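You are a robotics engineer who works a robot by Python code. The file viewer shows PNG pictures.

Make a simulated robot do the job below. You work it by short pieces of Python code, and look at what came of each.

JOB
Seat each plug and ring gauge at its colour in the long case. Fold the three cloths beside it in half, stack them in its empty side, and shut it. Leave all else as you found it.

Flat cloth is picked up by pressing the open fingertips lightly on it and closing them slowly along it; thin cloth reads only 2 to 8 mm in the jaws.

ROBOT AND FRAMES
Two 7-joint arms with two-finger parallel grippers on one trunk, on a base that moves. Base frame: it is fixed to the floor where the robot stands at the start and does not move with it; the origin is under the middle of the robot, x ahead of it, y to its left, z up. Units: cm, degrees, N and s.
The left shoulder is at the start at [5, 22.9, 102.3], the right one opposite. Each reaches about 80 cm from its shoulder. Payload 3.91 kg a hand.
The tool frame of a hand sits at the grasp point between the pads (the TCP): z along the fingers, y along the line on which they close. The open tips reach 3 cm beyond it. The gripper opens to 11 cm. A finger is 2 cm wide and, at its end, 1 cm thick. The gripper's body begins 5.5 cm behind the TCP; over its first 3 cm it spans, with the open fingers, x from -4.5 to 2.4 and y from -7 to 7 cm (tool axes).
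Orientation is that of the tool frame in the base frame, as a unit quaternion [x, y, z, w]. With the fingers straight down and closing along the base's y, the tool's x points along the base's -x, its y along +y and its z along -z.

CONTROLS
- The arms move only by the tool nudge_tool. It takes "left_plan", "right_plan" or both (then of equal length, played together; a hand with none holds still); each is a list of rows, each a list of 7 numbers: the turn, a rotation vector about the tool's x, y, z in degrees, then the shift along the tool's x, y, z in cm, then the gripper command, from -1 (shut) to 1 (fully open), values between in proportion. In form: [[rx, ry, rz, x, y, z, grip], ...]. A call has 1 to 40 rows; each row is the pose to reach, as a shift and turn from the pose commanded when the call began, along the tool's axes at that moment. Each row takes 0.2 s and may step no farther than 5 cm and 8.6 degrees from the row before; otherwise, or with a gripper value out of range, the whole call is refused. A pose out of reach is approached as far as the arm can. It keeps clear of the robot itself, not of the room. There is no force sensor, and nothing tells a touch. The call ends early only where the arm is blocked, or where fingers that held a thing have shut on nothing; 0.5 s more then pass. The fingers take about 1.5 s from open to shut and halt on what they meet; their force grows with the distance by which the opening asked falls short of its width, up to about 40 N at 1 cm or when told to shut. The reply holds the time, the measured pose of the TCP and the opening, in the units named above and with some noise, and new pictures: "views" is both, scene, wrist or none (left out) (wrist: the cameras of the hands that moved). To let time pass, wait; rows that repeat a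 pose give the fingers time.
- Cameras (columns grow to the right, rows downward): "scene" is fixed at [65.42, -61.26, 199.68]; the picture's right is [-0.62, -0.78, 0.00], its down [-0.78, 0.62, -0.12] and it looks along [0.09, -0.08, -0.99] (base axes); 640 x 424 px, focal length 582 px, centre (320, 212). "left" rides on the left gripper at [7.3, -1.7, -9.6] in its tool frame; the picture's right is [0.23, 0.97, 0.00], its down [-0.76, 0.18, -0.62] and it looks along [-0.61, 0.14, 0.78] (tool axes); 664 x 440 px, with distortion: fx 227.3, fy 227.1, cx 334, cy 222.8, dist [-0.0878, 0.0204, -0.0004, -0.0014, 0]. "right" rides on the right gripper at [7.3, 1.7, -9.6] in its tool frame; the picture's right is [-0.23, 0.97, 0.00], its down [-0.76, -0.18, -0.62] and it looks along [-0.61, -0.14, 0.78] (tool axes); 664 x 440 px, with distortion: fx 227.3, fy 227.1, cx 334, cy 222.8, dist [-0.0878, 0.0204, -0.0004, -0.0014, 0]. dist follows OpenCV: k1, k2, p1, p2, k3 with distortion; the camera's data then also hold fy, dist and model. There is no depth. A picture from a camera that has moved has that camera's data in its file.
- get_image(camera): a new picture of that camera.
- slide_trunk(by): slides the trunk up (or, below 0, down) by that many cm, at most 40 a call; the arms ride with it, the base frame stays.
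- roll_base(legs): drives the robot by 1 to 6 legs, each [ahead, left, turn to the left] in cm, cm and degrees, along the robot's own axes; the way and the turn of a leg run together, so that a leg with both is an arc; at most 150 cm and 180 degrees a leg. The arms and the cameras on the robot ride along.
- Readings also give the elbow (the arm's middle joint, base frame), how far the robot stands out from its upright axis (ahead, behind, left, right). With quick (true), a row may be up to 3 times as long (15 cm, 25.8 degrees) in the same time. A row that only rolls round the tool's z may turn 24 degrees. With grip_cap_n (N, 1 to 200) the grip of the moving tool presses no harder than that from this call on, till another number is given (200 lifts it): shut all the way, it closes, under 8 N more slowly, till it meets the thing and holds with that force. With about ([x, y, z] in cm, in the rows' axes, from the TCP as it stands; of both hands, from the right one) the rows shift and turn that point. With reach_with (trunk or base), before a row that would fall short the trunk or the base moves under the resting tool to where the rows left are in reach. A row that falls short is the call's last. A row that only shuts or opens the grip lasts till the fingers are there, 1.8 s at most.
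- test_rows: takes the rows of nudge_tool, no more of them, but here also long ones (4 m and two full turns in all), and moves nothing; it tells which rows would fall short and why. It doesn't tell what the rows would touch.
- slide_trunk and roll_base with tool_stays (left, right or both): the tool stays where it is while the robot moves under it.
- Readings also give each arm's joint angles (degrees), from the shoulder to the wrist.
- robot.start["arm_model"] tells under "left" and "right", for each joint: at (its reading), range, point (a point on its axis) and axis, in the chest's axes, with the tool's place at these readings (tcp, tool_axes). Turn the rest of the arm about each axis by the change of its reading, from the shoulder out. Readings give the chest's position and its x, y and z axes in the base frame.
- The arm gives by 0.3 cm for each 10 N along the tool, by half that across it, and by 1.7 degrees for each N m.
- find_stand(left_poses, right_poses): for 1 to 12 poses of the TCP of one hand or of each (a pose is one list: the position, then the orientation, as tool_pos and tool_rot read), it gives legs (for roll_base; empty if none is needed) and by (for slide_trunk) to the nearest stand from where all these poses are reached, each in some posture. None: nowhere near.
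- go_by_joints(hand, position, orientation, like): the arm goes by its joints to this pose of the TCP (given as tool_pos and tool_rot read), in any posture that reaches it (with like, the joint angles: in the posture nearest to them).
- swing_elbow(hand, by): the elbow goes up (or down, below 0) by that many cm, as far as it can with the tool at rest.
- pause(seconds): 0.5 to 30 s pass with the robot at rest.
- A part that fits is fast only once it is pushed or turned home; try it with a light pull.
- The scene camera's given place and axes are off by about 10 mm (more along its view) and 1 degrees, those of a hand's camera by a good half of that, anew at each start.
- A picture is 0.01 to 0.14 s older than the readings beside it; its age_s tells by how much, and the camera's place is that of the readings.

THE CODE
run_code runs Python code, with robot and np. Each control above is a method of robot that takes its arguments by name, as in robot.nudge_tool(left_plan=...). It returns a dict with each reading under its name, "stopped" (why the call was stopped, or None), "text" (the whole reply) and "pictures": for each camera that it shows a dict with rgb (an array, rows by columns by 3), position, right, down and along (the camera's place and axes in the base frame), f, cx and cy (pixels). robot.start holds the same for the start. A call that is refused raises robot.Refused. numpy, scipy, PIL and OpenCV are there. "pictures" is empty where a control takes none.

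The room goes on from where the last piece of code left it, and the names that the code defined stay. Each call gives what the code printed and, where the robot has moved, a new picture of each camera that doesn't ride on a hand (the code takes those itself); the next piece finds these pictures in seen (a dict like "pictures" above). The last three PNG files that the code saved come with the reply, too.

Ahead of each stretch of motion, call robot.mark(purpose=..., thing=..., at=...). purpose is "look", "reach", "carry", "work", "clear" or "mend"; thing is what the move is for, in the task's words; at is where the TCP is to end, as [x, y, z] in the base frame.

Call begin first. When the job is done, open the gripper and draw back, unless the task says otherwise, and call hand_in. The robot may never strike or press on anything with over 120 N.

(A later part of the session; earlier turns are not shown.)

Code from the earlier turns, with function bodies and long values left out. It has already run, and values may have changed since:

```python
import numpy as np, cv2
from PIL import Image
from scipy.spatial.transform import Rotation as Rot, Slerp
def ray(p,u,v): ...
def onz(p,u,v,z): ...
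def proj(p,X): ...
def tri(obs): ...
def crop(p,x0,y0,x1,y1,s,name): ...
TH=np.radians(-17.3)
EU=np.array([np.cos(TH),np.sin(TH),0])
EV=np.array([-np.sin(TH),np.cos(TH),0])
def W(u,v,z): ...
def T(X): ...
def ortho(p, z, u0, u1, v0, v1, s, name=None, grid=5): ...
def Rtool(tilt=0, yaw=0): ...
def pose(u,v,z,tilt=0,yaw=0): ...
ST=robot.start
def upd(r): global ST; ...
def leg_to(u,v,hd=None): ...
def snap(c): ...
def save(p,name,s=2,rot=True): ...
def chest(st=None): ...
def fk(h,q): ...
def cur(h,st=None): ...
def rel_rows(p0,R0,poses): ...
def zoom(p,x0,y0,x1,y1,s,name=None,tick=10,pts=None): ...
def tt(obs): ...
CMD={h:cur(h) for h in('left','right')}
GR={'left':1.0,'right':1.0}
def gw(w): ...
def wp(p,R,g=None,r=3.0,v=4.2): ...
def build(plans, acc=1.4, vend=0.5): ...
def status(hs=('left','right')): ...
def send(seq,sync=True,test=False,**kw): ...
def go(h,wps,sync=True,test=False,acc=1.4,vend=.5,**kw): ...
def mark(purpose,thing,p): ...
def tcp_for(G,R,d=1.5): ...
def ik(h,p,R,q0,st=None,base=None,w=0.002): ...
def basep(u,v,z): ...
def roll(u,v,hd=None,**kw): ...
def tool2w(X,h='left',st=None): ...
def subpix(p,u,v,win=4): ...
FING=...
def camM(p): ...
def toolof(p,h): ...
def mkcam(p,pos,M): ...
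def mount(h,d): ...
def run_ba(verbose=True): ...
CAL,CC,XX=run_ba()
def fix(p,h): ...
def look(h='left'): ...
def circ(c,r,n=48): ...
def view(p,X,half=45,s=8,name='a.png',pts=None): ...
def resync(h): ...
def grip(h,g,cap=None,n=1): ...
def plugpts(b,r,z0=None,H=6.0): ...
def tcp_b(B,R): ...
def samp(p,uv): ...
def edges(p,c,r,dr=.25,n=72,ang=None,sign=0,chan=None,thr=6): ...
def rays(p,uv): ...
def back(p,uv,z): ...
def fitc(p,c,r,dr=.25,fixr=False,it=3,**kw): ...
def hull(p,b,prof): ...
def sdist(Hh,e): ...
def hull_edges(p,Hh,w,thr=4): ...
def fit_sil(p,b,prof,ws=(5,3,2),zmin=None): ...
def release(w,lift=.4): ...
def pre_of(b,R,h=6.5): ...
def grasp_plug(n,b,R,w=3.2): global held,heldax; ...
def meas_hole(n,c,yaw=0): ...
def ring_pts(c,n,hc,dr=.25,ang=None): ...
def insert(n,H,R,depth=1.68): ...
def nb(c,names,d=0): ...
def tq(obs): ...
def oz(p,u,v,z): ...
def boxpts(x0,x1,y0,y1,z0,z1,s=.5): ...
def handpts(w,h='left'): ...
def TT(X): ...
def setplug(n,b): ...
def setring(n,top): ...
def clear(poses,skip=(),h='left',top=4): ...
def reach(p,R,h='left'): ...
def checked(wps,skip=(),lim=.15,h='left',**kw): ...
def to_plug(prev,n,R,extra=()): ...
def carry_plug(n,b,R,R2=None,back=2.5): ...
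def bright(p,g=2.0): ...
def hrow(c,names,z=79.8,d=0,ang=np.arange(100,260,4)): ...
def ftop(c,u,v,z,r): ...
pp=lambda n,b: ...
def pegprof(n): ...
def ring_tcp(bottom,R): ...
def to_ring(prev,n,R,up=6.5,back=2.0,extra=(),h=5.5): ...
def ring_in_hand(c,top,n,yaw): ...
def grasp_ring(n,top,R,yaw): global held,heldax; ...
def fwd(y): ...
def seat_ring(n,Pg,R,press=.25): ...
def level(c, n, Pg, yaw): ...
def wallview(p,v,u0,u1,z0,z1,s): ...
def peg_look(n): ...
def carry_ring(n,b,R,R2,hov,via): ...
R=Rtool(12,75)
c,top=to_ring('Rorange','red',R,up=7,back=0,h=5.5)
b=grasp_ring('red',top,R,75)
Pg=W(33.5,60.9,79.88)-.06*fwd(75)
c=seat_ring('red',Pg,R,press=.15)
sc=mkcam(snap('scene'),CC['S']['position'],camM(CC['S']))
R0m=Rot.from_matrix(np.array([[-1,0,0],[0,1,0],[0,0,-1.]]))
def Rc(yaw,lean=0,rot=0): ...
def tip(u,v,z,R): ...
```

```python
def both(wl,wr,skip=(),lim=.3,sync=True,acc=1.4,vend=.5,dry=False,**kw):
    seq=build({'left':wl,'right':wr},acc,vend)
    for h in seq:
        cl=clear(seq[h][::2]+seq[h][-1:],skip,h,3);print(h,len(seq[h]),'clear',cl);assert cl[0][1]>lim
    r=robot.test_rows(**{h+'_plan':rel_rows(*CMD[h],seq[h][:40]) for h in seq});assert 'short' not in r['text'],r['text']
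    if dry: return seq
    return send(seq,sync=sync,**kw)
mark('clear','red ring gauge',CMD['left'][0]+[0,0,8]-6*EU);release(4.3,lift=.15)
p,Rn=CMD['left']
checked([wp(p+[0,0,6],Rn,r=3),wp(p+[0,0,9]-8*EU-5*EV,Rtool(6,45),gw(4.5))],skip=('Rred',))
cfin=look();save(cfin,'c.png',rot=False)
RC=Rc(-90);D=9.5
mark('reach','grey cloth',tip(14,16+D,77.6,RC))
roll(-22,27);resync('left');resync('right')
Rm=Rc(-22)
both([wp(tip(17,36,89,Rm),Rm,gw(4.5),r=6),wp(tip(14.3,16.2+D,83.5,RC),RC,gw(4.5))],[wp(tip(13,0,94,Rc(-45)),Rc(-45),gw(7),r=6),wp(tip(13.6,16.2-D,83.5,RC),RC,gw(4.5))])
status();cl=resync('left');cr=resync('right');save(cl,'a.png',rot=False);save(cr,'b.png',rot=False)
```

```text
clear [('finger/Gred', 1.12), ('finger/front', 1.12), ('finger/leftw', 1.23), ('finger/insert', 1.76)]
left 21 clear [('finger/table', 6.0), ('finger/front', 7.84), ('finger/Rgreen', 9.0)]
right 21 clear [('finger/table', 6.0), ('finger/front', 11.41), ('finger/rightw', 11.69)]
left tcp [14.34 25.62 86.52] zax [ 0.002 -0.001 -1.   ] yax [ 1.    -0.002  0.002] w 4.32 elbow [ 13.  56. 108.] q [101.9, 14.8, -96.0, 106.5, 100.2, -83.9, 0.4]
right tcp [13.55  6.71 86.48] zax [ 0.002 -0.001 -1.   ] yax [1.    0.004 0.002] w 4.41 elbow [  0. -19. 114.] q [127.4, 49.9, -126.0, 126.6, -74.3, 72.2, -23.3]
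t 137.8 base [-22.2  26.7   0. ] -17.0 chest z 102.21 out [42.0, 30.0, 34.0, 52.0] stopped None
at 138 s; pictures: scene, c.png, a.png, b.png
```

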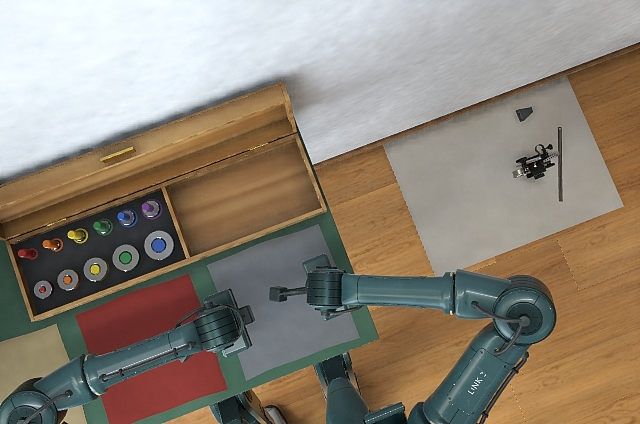

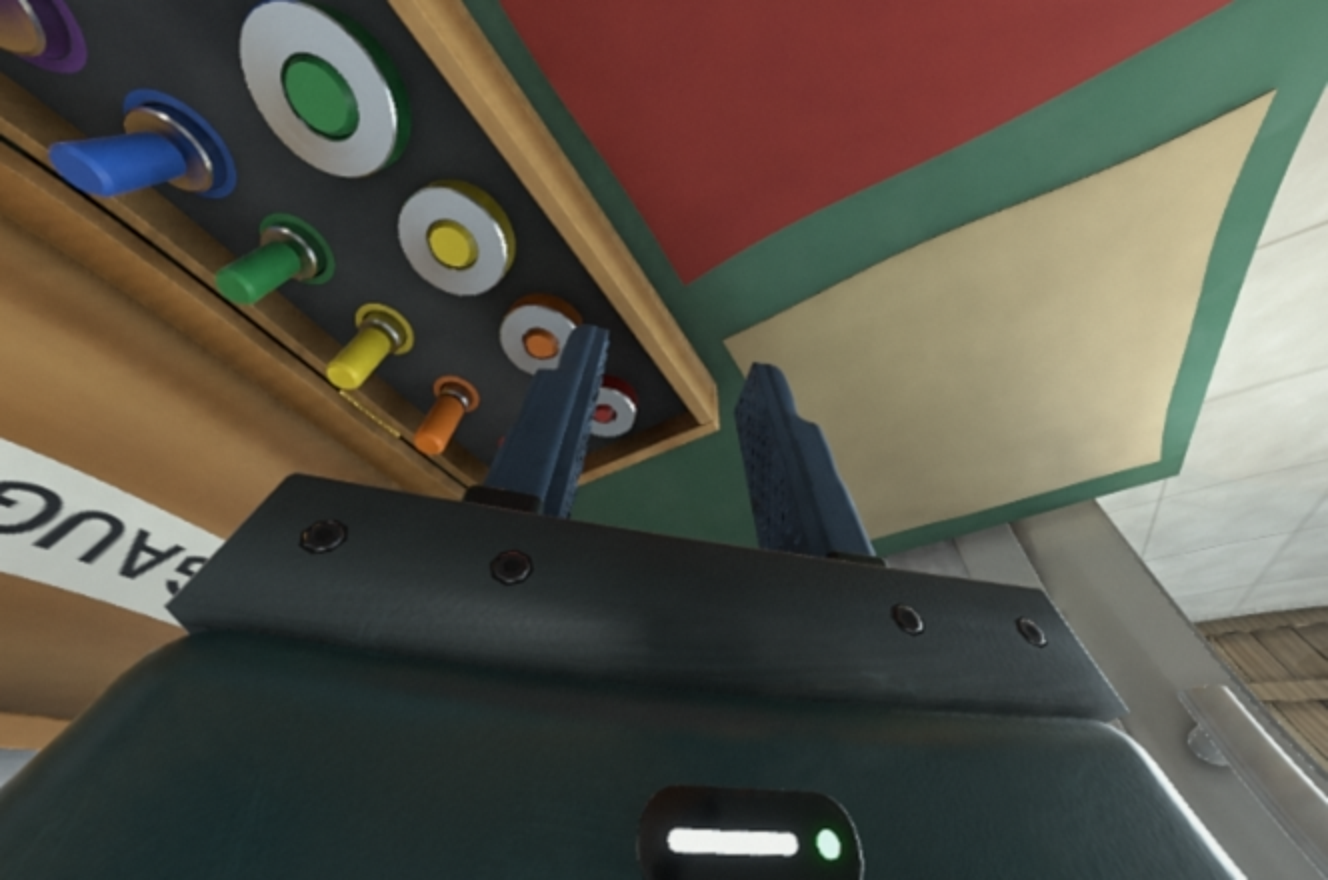

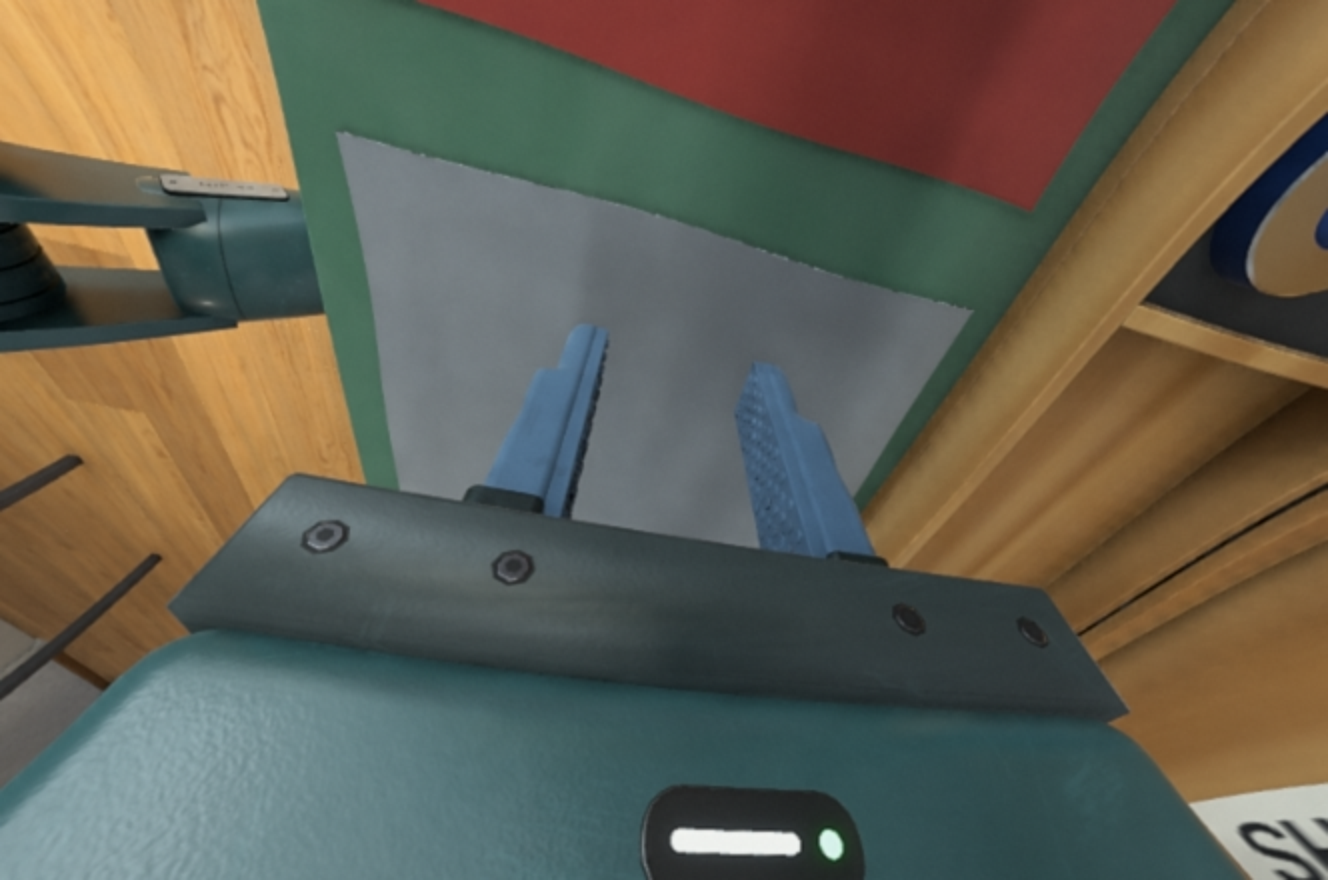

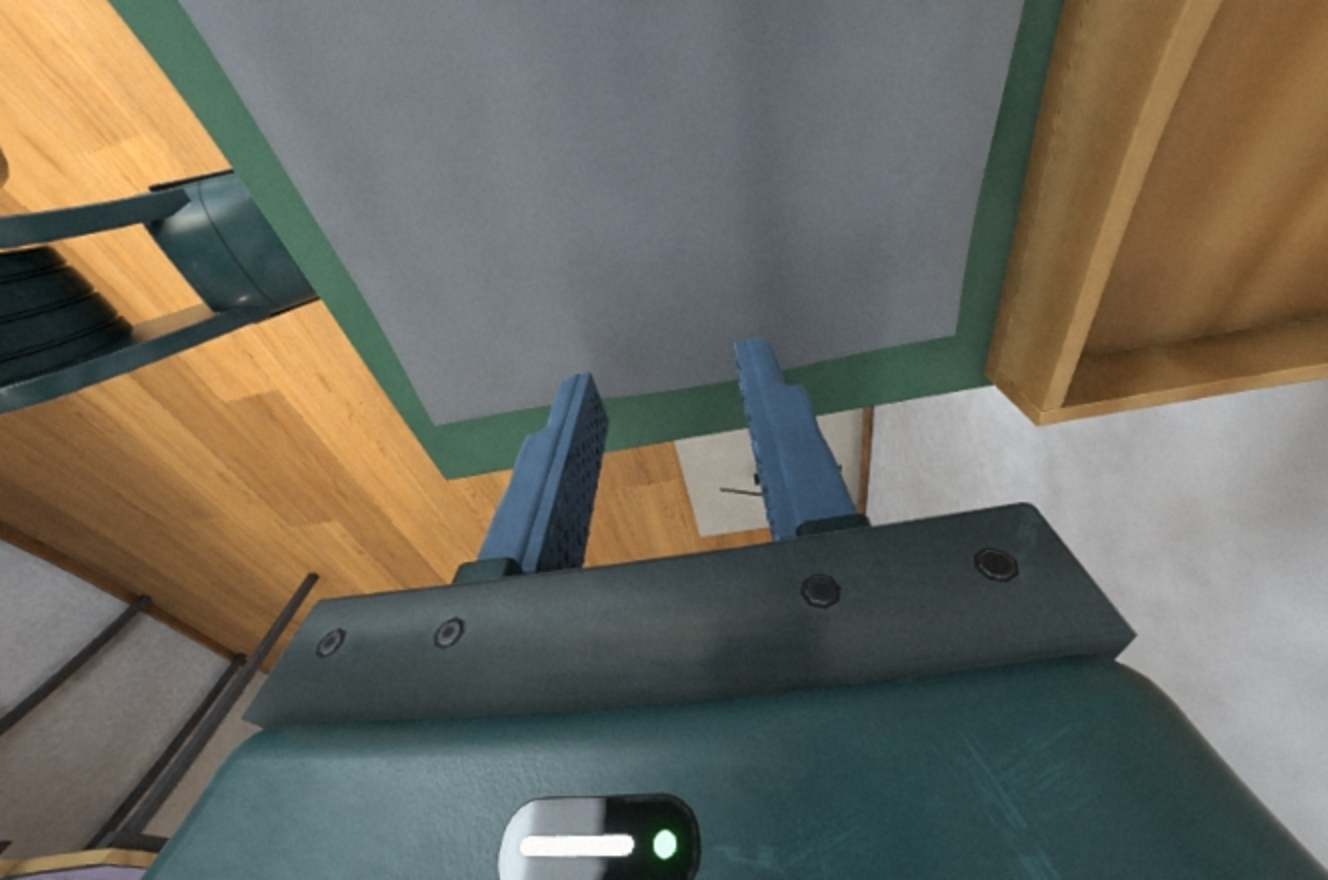

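```python
FING['right']+=[((1,-1),4.41,295.3,186.6),((-1,-1),4.41,304,208.5),((1,1),4.41,367.3,171.3)]
def side(c,a,b,Lc=25.15):
    a=subpix(c,a[0]/2-.25,a[1]/2-.25);b=subpix(c,b[0]/2-.25,b[1]/2-.25)
    A,B=onz(c,*a,77.6),onz(c,*b,77.6);l=np.linalg.norm(A-B);z=c['position'][2]-(c['position'][2]-77.6)*Lc/l
    print('at 77.6',T(A).round(2),T(B).round(2),'len',round(l,2),'-> z',round(z,2),T(onz(c,*a,z)).round(2),T(onz(c,*b,z)).round(2));return T(onz(c,*a,z)),T(onz(c,*b,z))
sl=side(cl,(337,131),(974,310));sr=side(cr,(435,425),(956,335))
print('case R front top',oz(cr,1038,424,81.7),'inner',oz(cr,1058,406,81.7),'divider/front (left cam)',oz(cl,1120,326,81.7),oz(cl,1142,305,81.7))
ortho(cl,77.65,-3,35,10,40,25,'a.png',2);ortho(cr,77.65,-3,48,-3,22,19,'b.png',2);
```

```text
at 77.6 [ 1.25 29.11 77.6 ] [26.81 28.38 77.6 ] len 25.58 -> z 77.91 [ 1.44 29.17 77.91] [26.58 28.45 77.91]
at 77.6 [ 0.49  3.43 77.6 ] [25.88  2.84 77.6 ] len 25.4 -> z 77.78 [ 0.63  3.53 77.78] [25.78  2.95 77.78]
case R front top [27.76  0.4  81.7 ] inner [28.35  1.18 81.7 ] divider/front (left cam) [29.24 30.23 81.7 ] [29.38 31.05 81.7 ]
at 138 s; pictures: a.png, b.png
```

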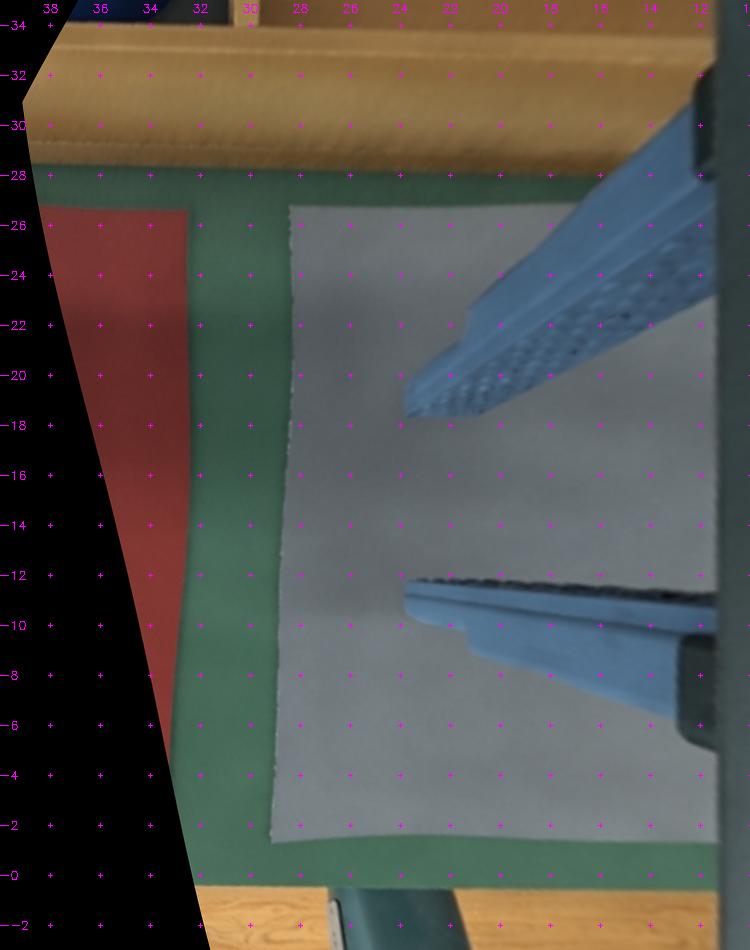

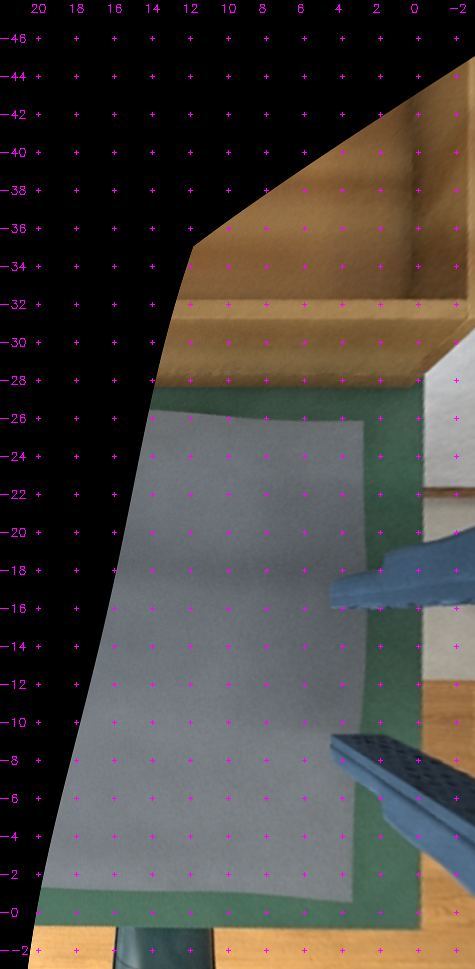

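```python
PL=np.array([14.1,25.7]);PRr=np.array([13.35,6.1])
rot=-np.degrees(np.arctan2(PL[0]-PRr[0],PL[1]-PRr[1]));RG=Rc(-90,0,rot);print(rot)
def tips():
    out={}
    for h in('left','right'):
        c=look(h);t=T(c['tp']+c['tR'].apply([0,0,3]));cm=T(CMD[h][0]+CMD[h][1].apply([0,0,3]));out[h]=c
        print(h,'tip',t.round(2),'minus cmd',(t-cm).round(2),'w',ST[h+'_grip_width'])
    return out['left'],out['right']
both([wp(tip(*PL,79,RG),RG,v=2,r=.5),wp(tip(*PL,77.6,RG),RG,v=.5)],[wp(tip(*PRr,79,RG),RG),wp(tip(*PRr,77.5,RG),RG)],skip=('table',),sync=False,vend=.25)
cl,cr=tips()
def duo(cl,cr,name='a.png'):
    Image.fromarray(np.hstack([zoom(cl,230,90,440,280,3),zoom(cr,230,90,440,280,3)])).save(name)
duo(cl,cr)
```

```text
-2.1913713999788333
left 6 clear [('body/front', 9.45), ('body/div', 9.75), ('finger/front', 10.05)]
right 6 clear [('body/rightw', 10.01), ('body/front', 10.07), ('finger/front', 10.8)]
  left off [-0.01  0.1   0.42] 0.16
  right off [-0.01  0.21  0.35] 0.26
left tip [14.04 25.74 77.97] minus cmd [-0.06  0.04  0.37] w 4.32
right tip [13.33  6.21 77.91] minus cmd [-0.02  0.11  0.41] w 4.41
at 139 s; pictures: scene, a.png
```

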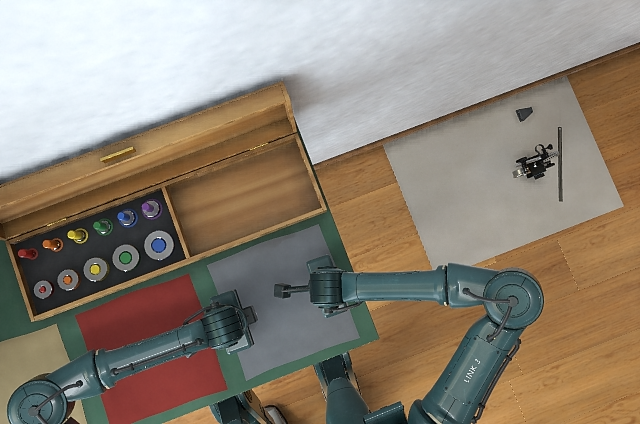

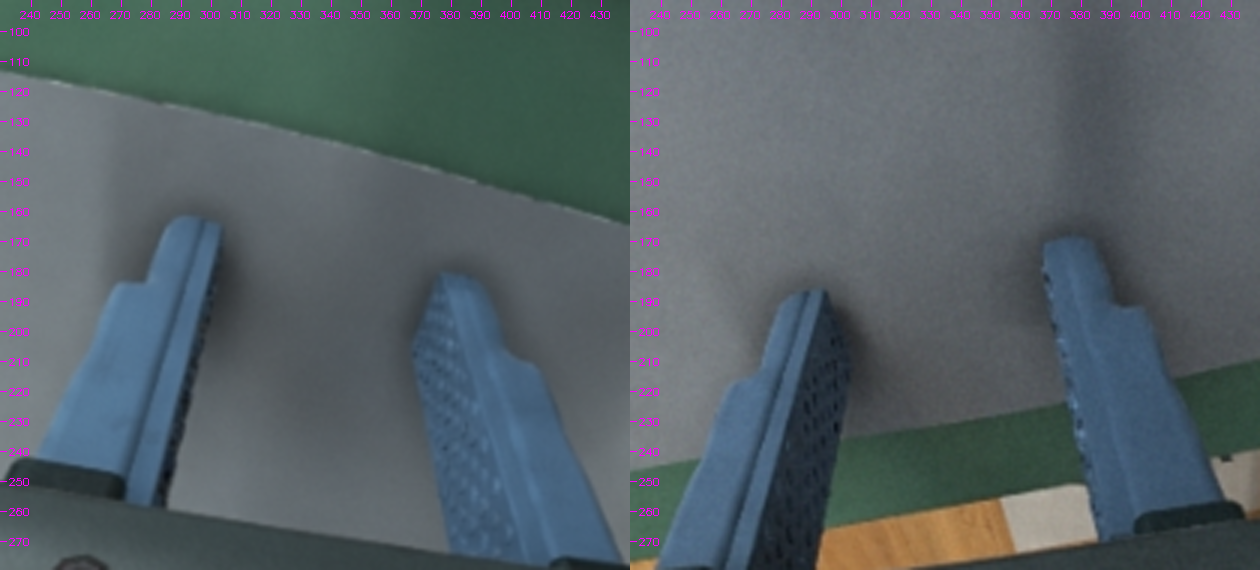

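```python
def pinch(dz={'left':0,'right':0},w0=4.4,cap=40):
    ws=list(np.linspace(w0,1.35,9)[1:]);seq={}
    for h in dz:
        p,Rn=CMD[h];p=p+[0,0,dz[h]]
        seq[h]=([(p,Rn,GR[h])] if any(abs(x)>.02 for x in dz.values()) else [])+[(p,Rn,gw(w)) for w in ws]+[(p,Rn,-1)]
    return send(seq,sync=False,grip_cap_n=cap)
mark('work','grey cloth',tip(*PL,77.9,RG))
t0=ST['time'];pinch({'left':.17,'right':.2});print(ST['time']-t0)
cl,cr=tips();duo(cl,cr);save(cl,'b.png',rot=False)
```

```text
left off [-0.02  0.03  0.25] 0.39
  right off [-0.09  0.21  0.14] 0.21
7.900000000000006
left tip [14.04 25.7  77.98] minus cmd [-0.06 -0.    0.21] w 0.12
right tip [13.26  6.21 77.92] minus cmd [-0.09  0.11  0.22] w 0.26
at 147 s; pictures: scene, a.png, b.png
```

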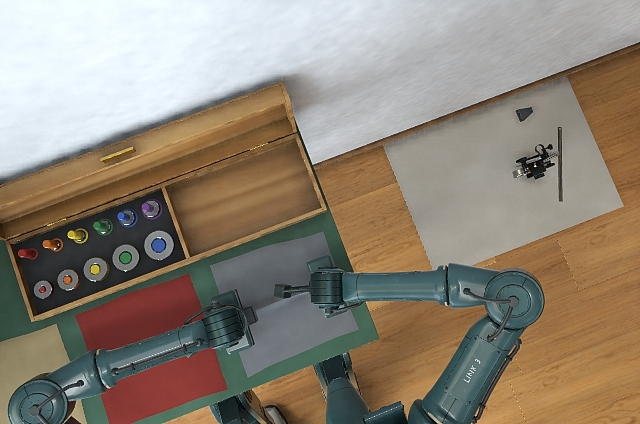

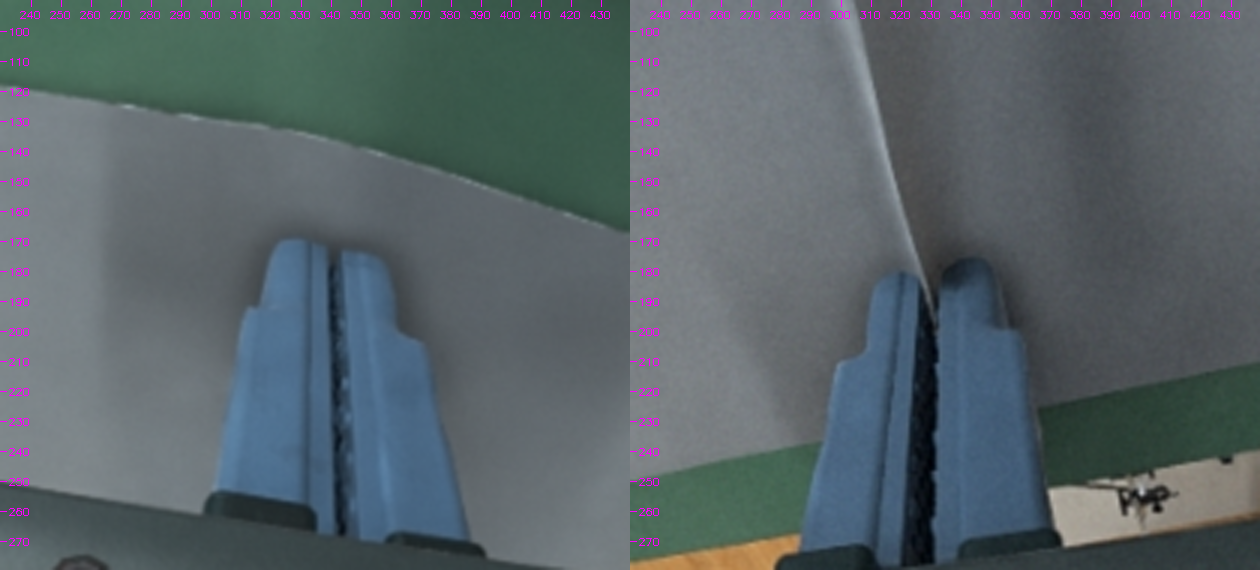

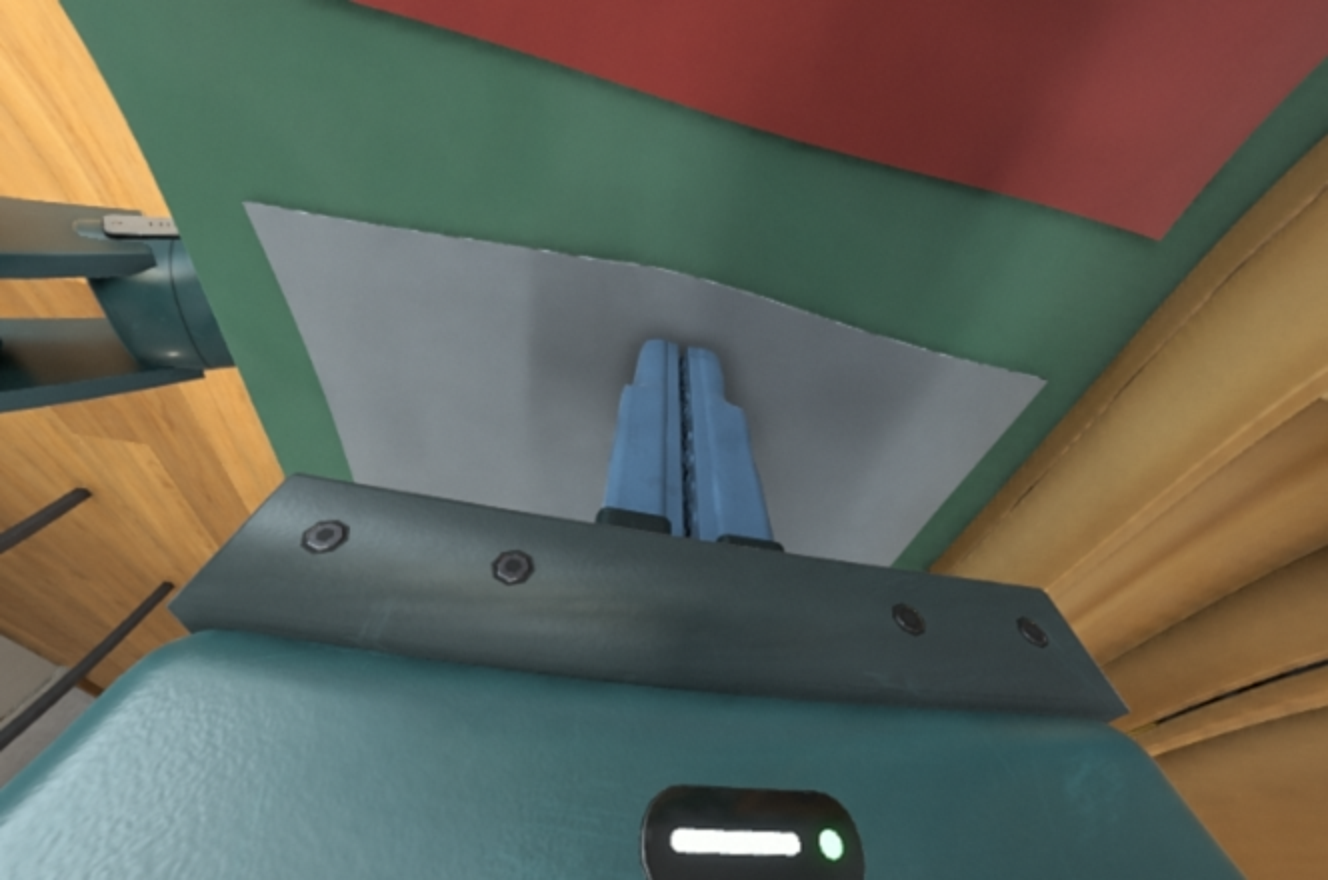

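```python
def scene(): return mkcam(snap('scene'),CC['S']['position'],camM(CC['S']))
ortho(cl,77.9,-3,31,10,34,25,'a.png',2);ortho(cr,77.85,-3,31,-2,18,25,'b.png',2);save(cr,'c.png',rot=False)
print(oz(cl,243,202,77.9),oz(cl,1047,380,77.9))
```

```text
[ 1.92 28.66 77.9 ] [26.23 27.88 77.9 ]
at 147 s; pictures: a.png, b.png, c.png
```

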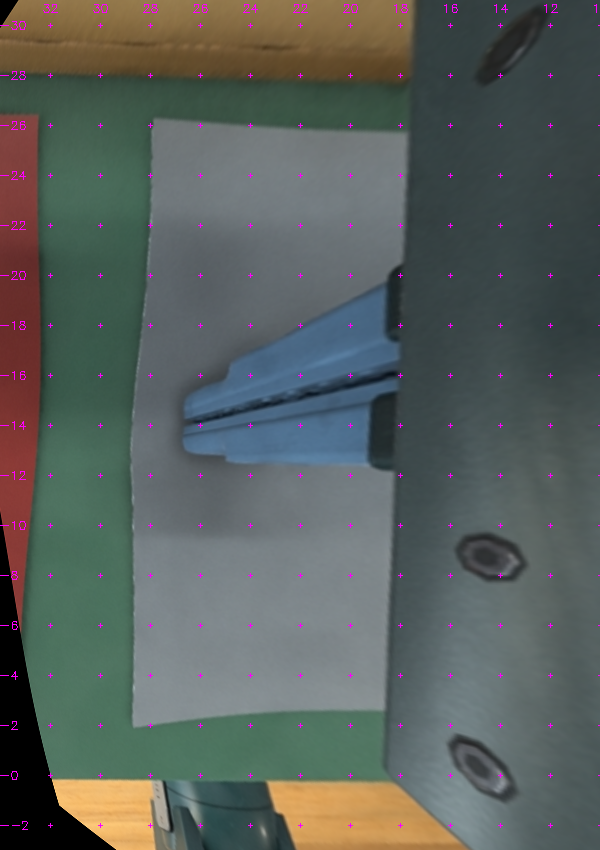

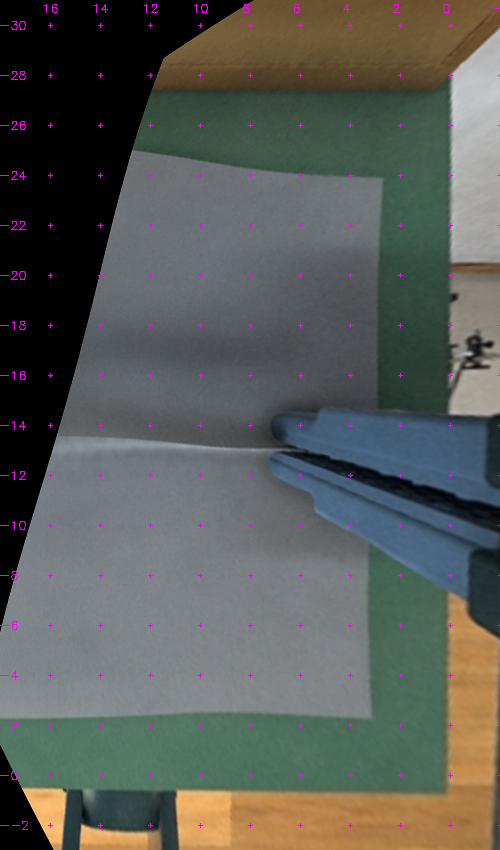

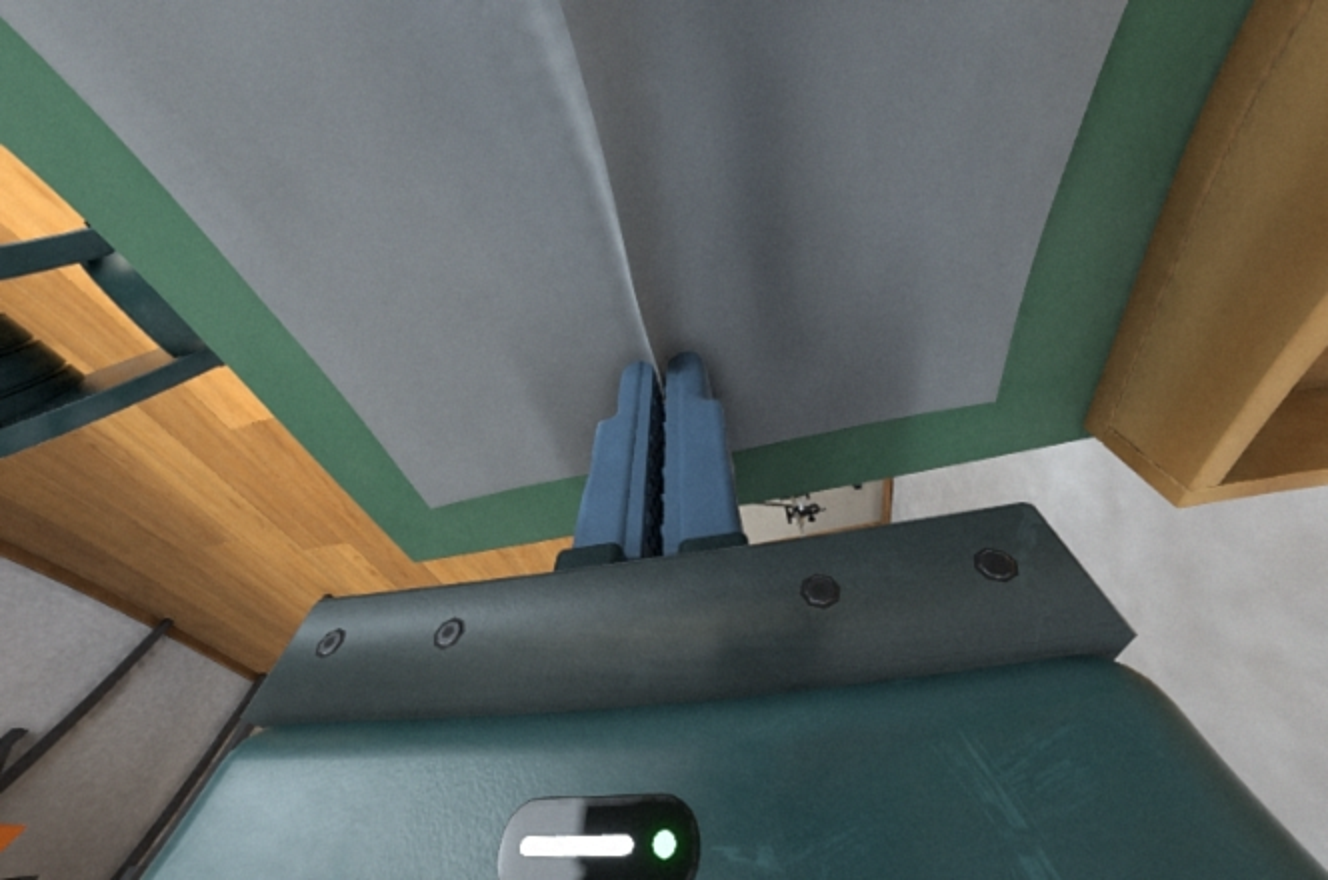

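```python
mark('mend','grey cloth',tip(14.05,25.2,77.9,RG))
go('left',[wp(tip(14.05,25.5,78.9,RG),RG,v=1,r=.3),wp(tip(14.05,25.2,79.3,RG),RG,gw(5.0),v=1)],sync=False)
if ST['left_grip_width']<4.7: grip('left',gw(5.0))
cl,cr=tips();duo(cl,cr);save(cl,'b.png',rot=False)
```

```text
left tip [14.02 25.21 79.35] minus cmd [-0.03  0.01  0.05] w 5.02
right tip [13.27  6.2  77.92] minus cmd [-0.08  0.1   0.22] w 0.26
at 148 s; pictures: scene, a.png, b.png
```

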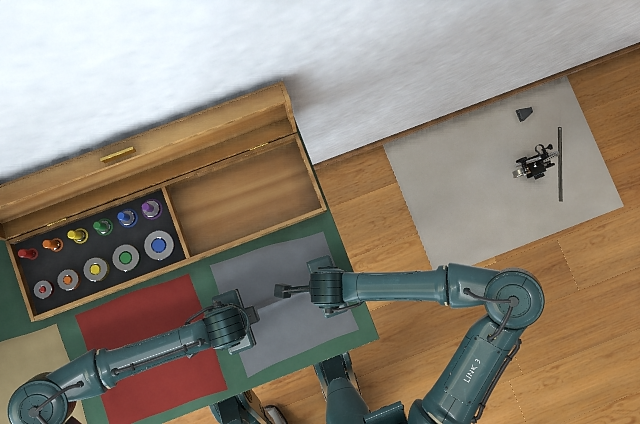

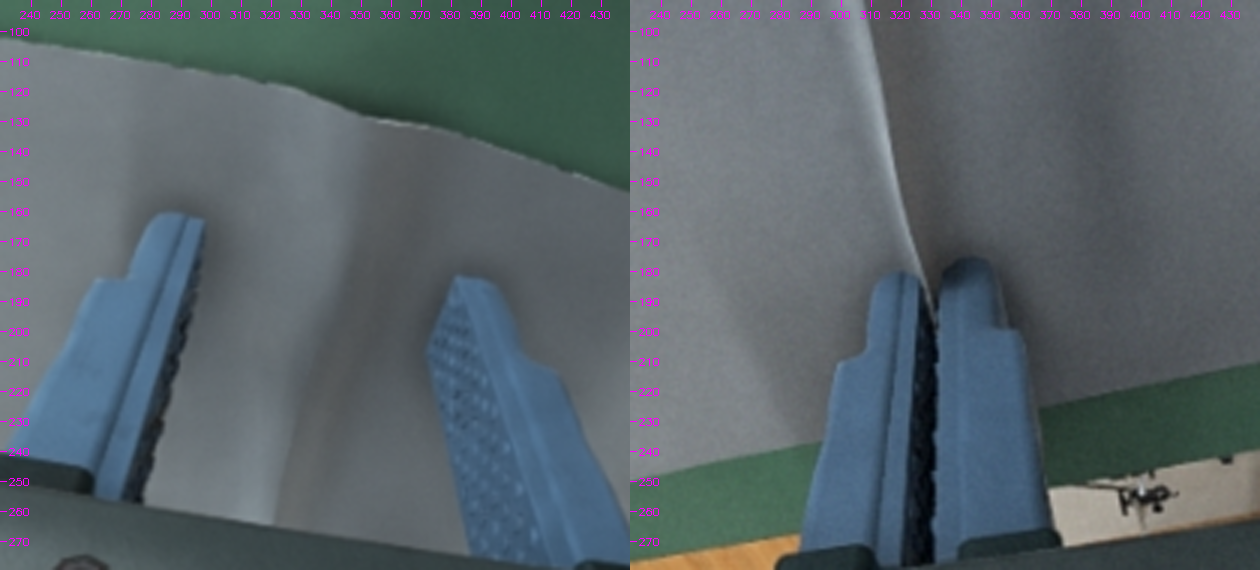

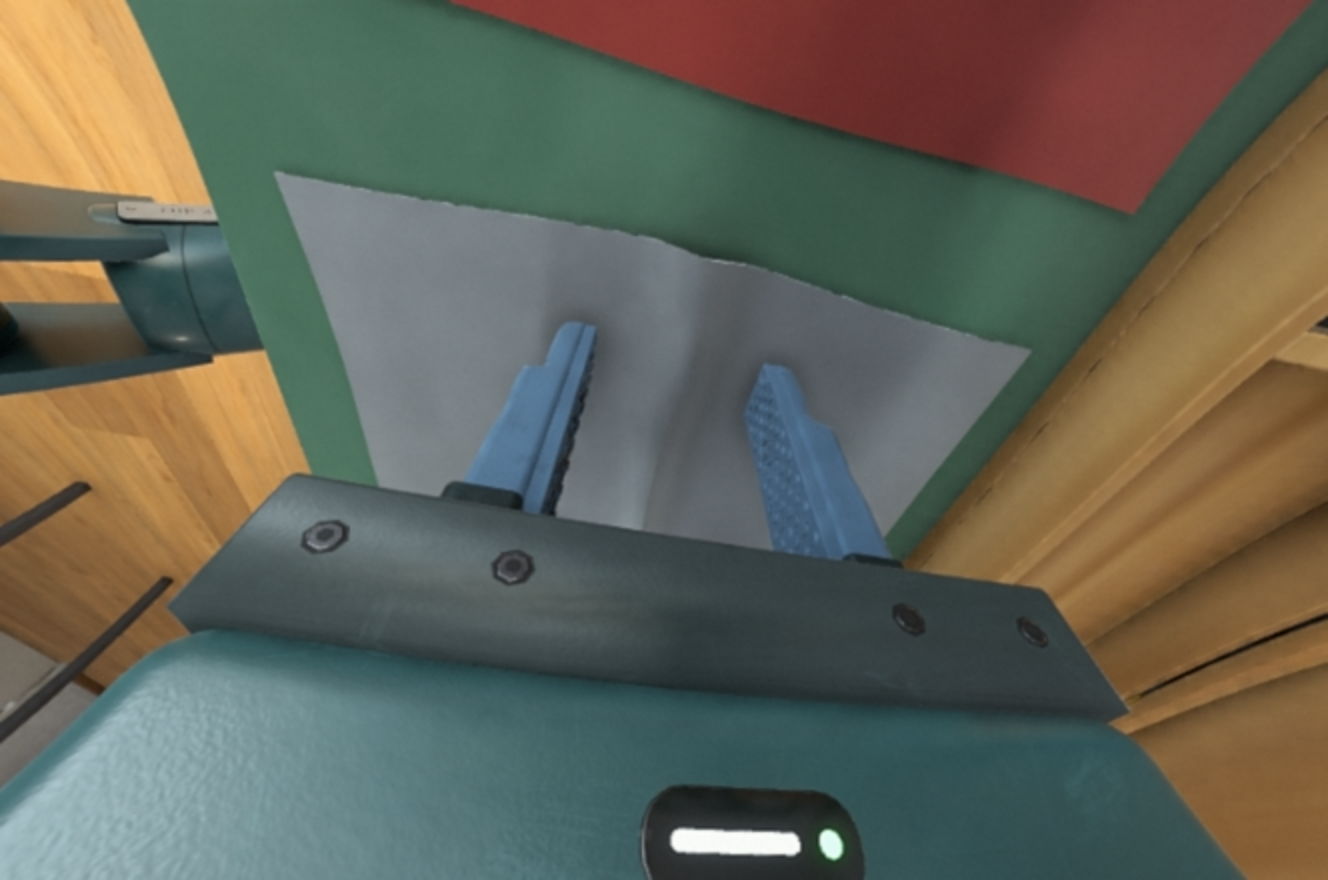

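```python
PL=np.array([14.15,25.2])
go('left',[wp(tip(*PL,77.8,RG),RG,v=.6)],sync=False,vend=.25)
t0=ST['time'];pinch({'left':0},w0=5.0);print(ST['time']-t0)
cl,cr=tips();duo(cl,cr);ortho(cl,77.9,-3,31,10,34,25,'b.png',2);
```

```text
3.6999999999999886
left tip [14.1  25.24 77.98] minus cmd [-0.05  0.04  0.18] w 0.2
right tip [13.26  6.21 77.92] minus cmd [-0.09  0.11  0.22] w 0.26
at 153 s; pictures: scene, a.png, b.png
```

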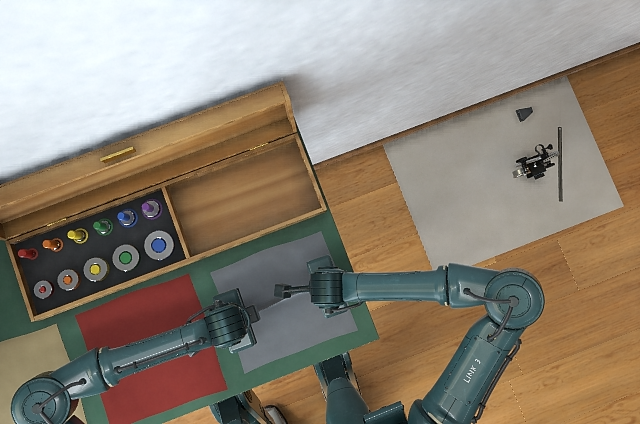

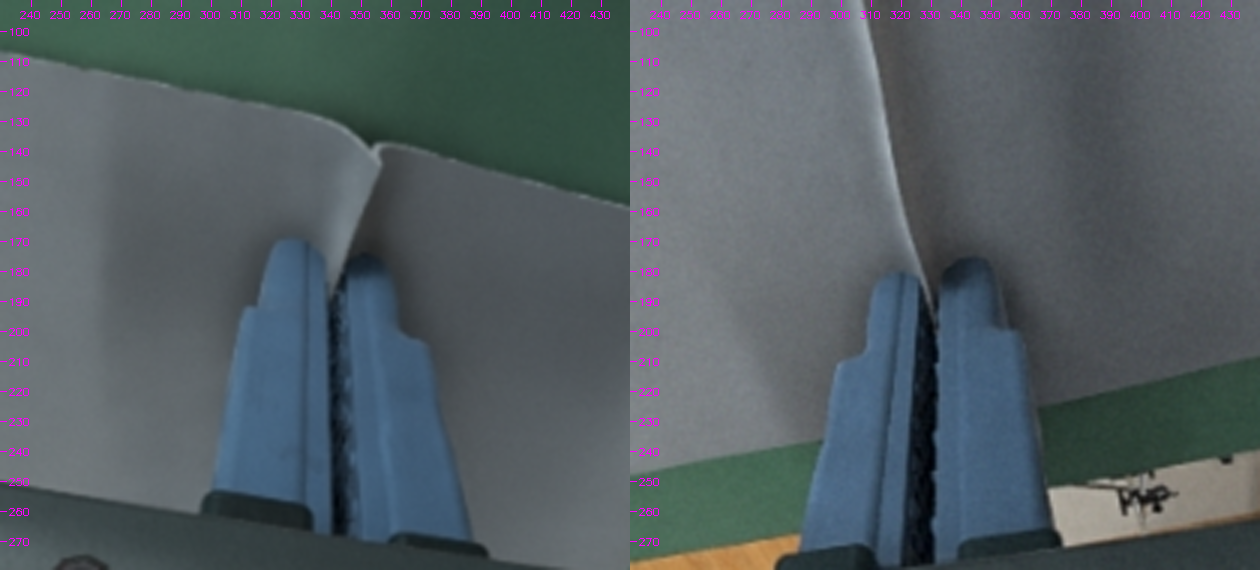

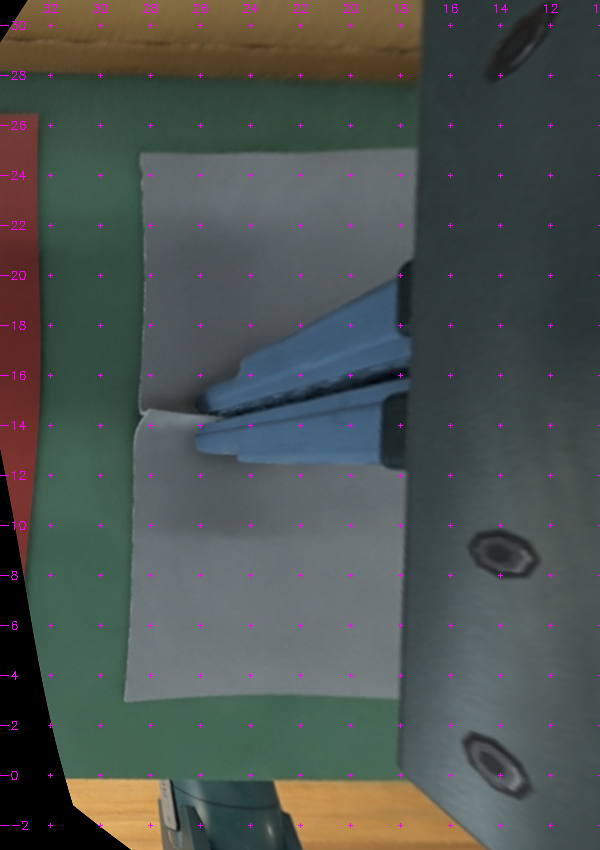

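```python
SEP=np.linalg.norm(PL-PRr);print(SEP)
def pair(u,v,z,lean,rot=0,g=None,sep=None,r=3,vv=3.0,dl=(0,0,0),dr=(0,0,0)):
    sep=sep or SEP;Rn=Rc(-90,lean,rot);a=np.radians(rot);d=np.array([-np.sin(a),np.cos(a)])*sep/2
    return wp(tip(u+d[0]+dl[0],v+d[1]+dl[1],z+dl[2],Rn),Rn,g,r,vv),wp(tip(u-d[0]+dr[0],v-d[1]+dr[1],z+dr[2],Rn),Rn,g,r,vv)
def pairs(ps,**kw): return both([a for a,b in ps],[b for a,b in ps],**kw)
um,vm=(PL+PRr)/2
mark('work','grey cloth',tip(16,25.2,94,RG))
pairs([pair(um,vm,88,0,rot,vv=2),pair(um+3,vm,94.5,10,-1,vv=2.5)],skip=('table',),acc=.8,sync=False)
cl,cr=tips();status();save(cl,'a.png',rot=False);save(cr,'b.png',rot=False)
```

```text
19.11674658512792
left 10 clear [('body/front', 10.07), ('body/div', 10.49), ('finger/front', 11.51)]
right 10 clear [('body/rightw', 10.62), ('body/front', 10.68), ('finger/front', 12.31)]
left tip [16.85 25.23 94.56] minus cmd [-0.07  0.02  0.06] w 0.2
right tip [16.57  6.09 94.45] minus cmd [-0.01 -0.01 -0.05] w 0.26
left tcp [16.37 25.25 97.6 ] zax [ 0.174  0.003 -0.985] yax [ 0.984 -0.022  0.174] w 0.2 elbow [ 11.  55. 114.] q [113.0, 14.0, -88.1, 102.4, 103.4, -92.3, -2.5]
right tcp [16.07  6.17 97.35] zax [ 0.175 -0.002 -0.984] yax [ 0.984 -0.017  0.175] w 0.26 elbow [ -2. -20. 116.] q [133.7, 53.1, -112.1, 122.1, -70.5, 84.7, -24.7]
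t 155.5 base [-22.2  26.7   0. ] -17.0 chest z 102.28 out [43.0, 30.0, 33.0, 53.0] stopped None
at 156 s; pictures: scene, a.png, b.png
```

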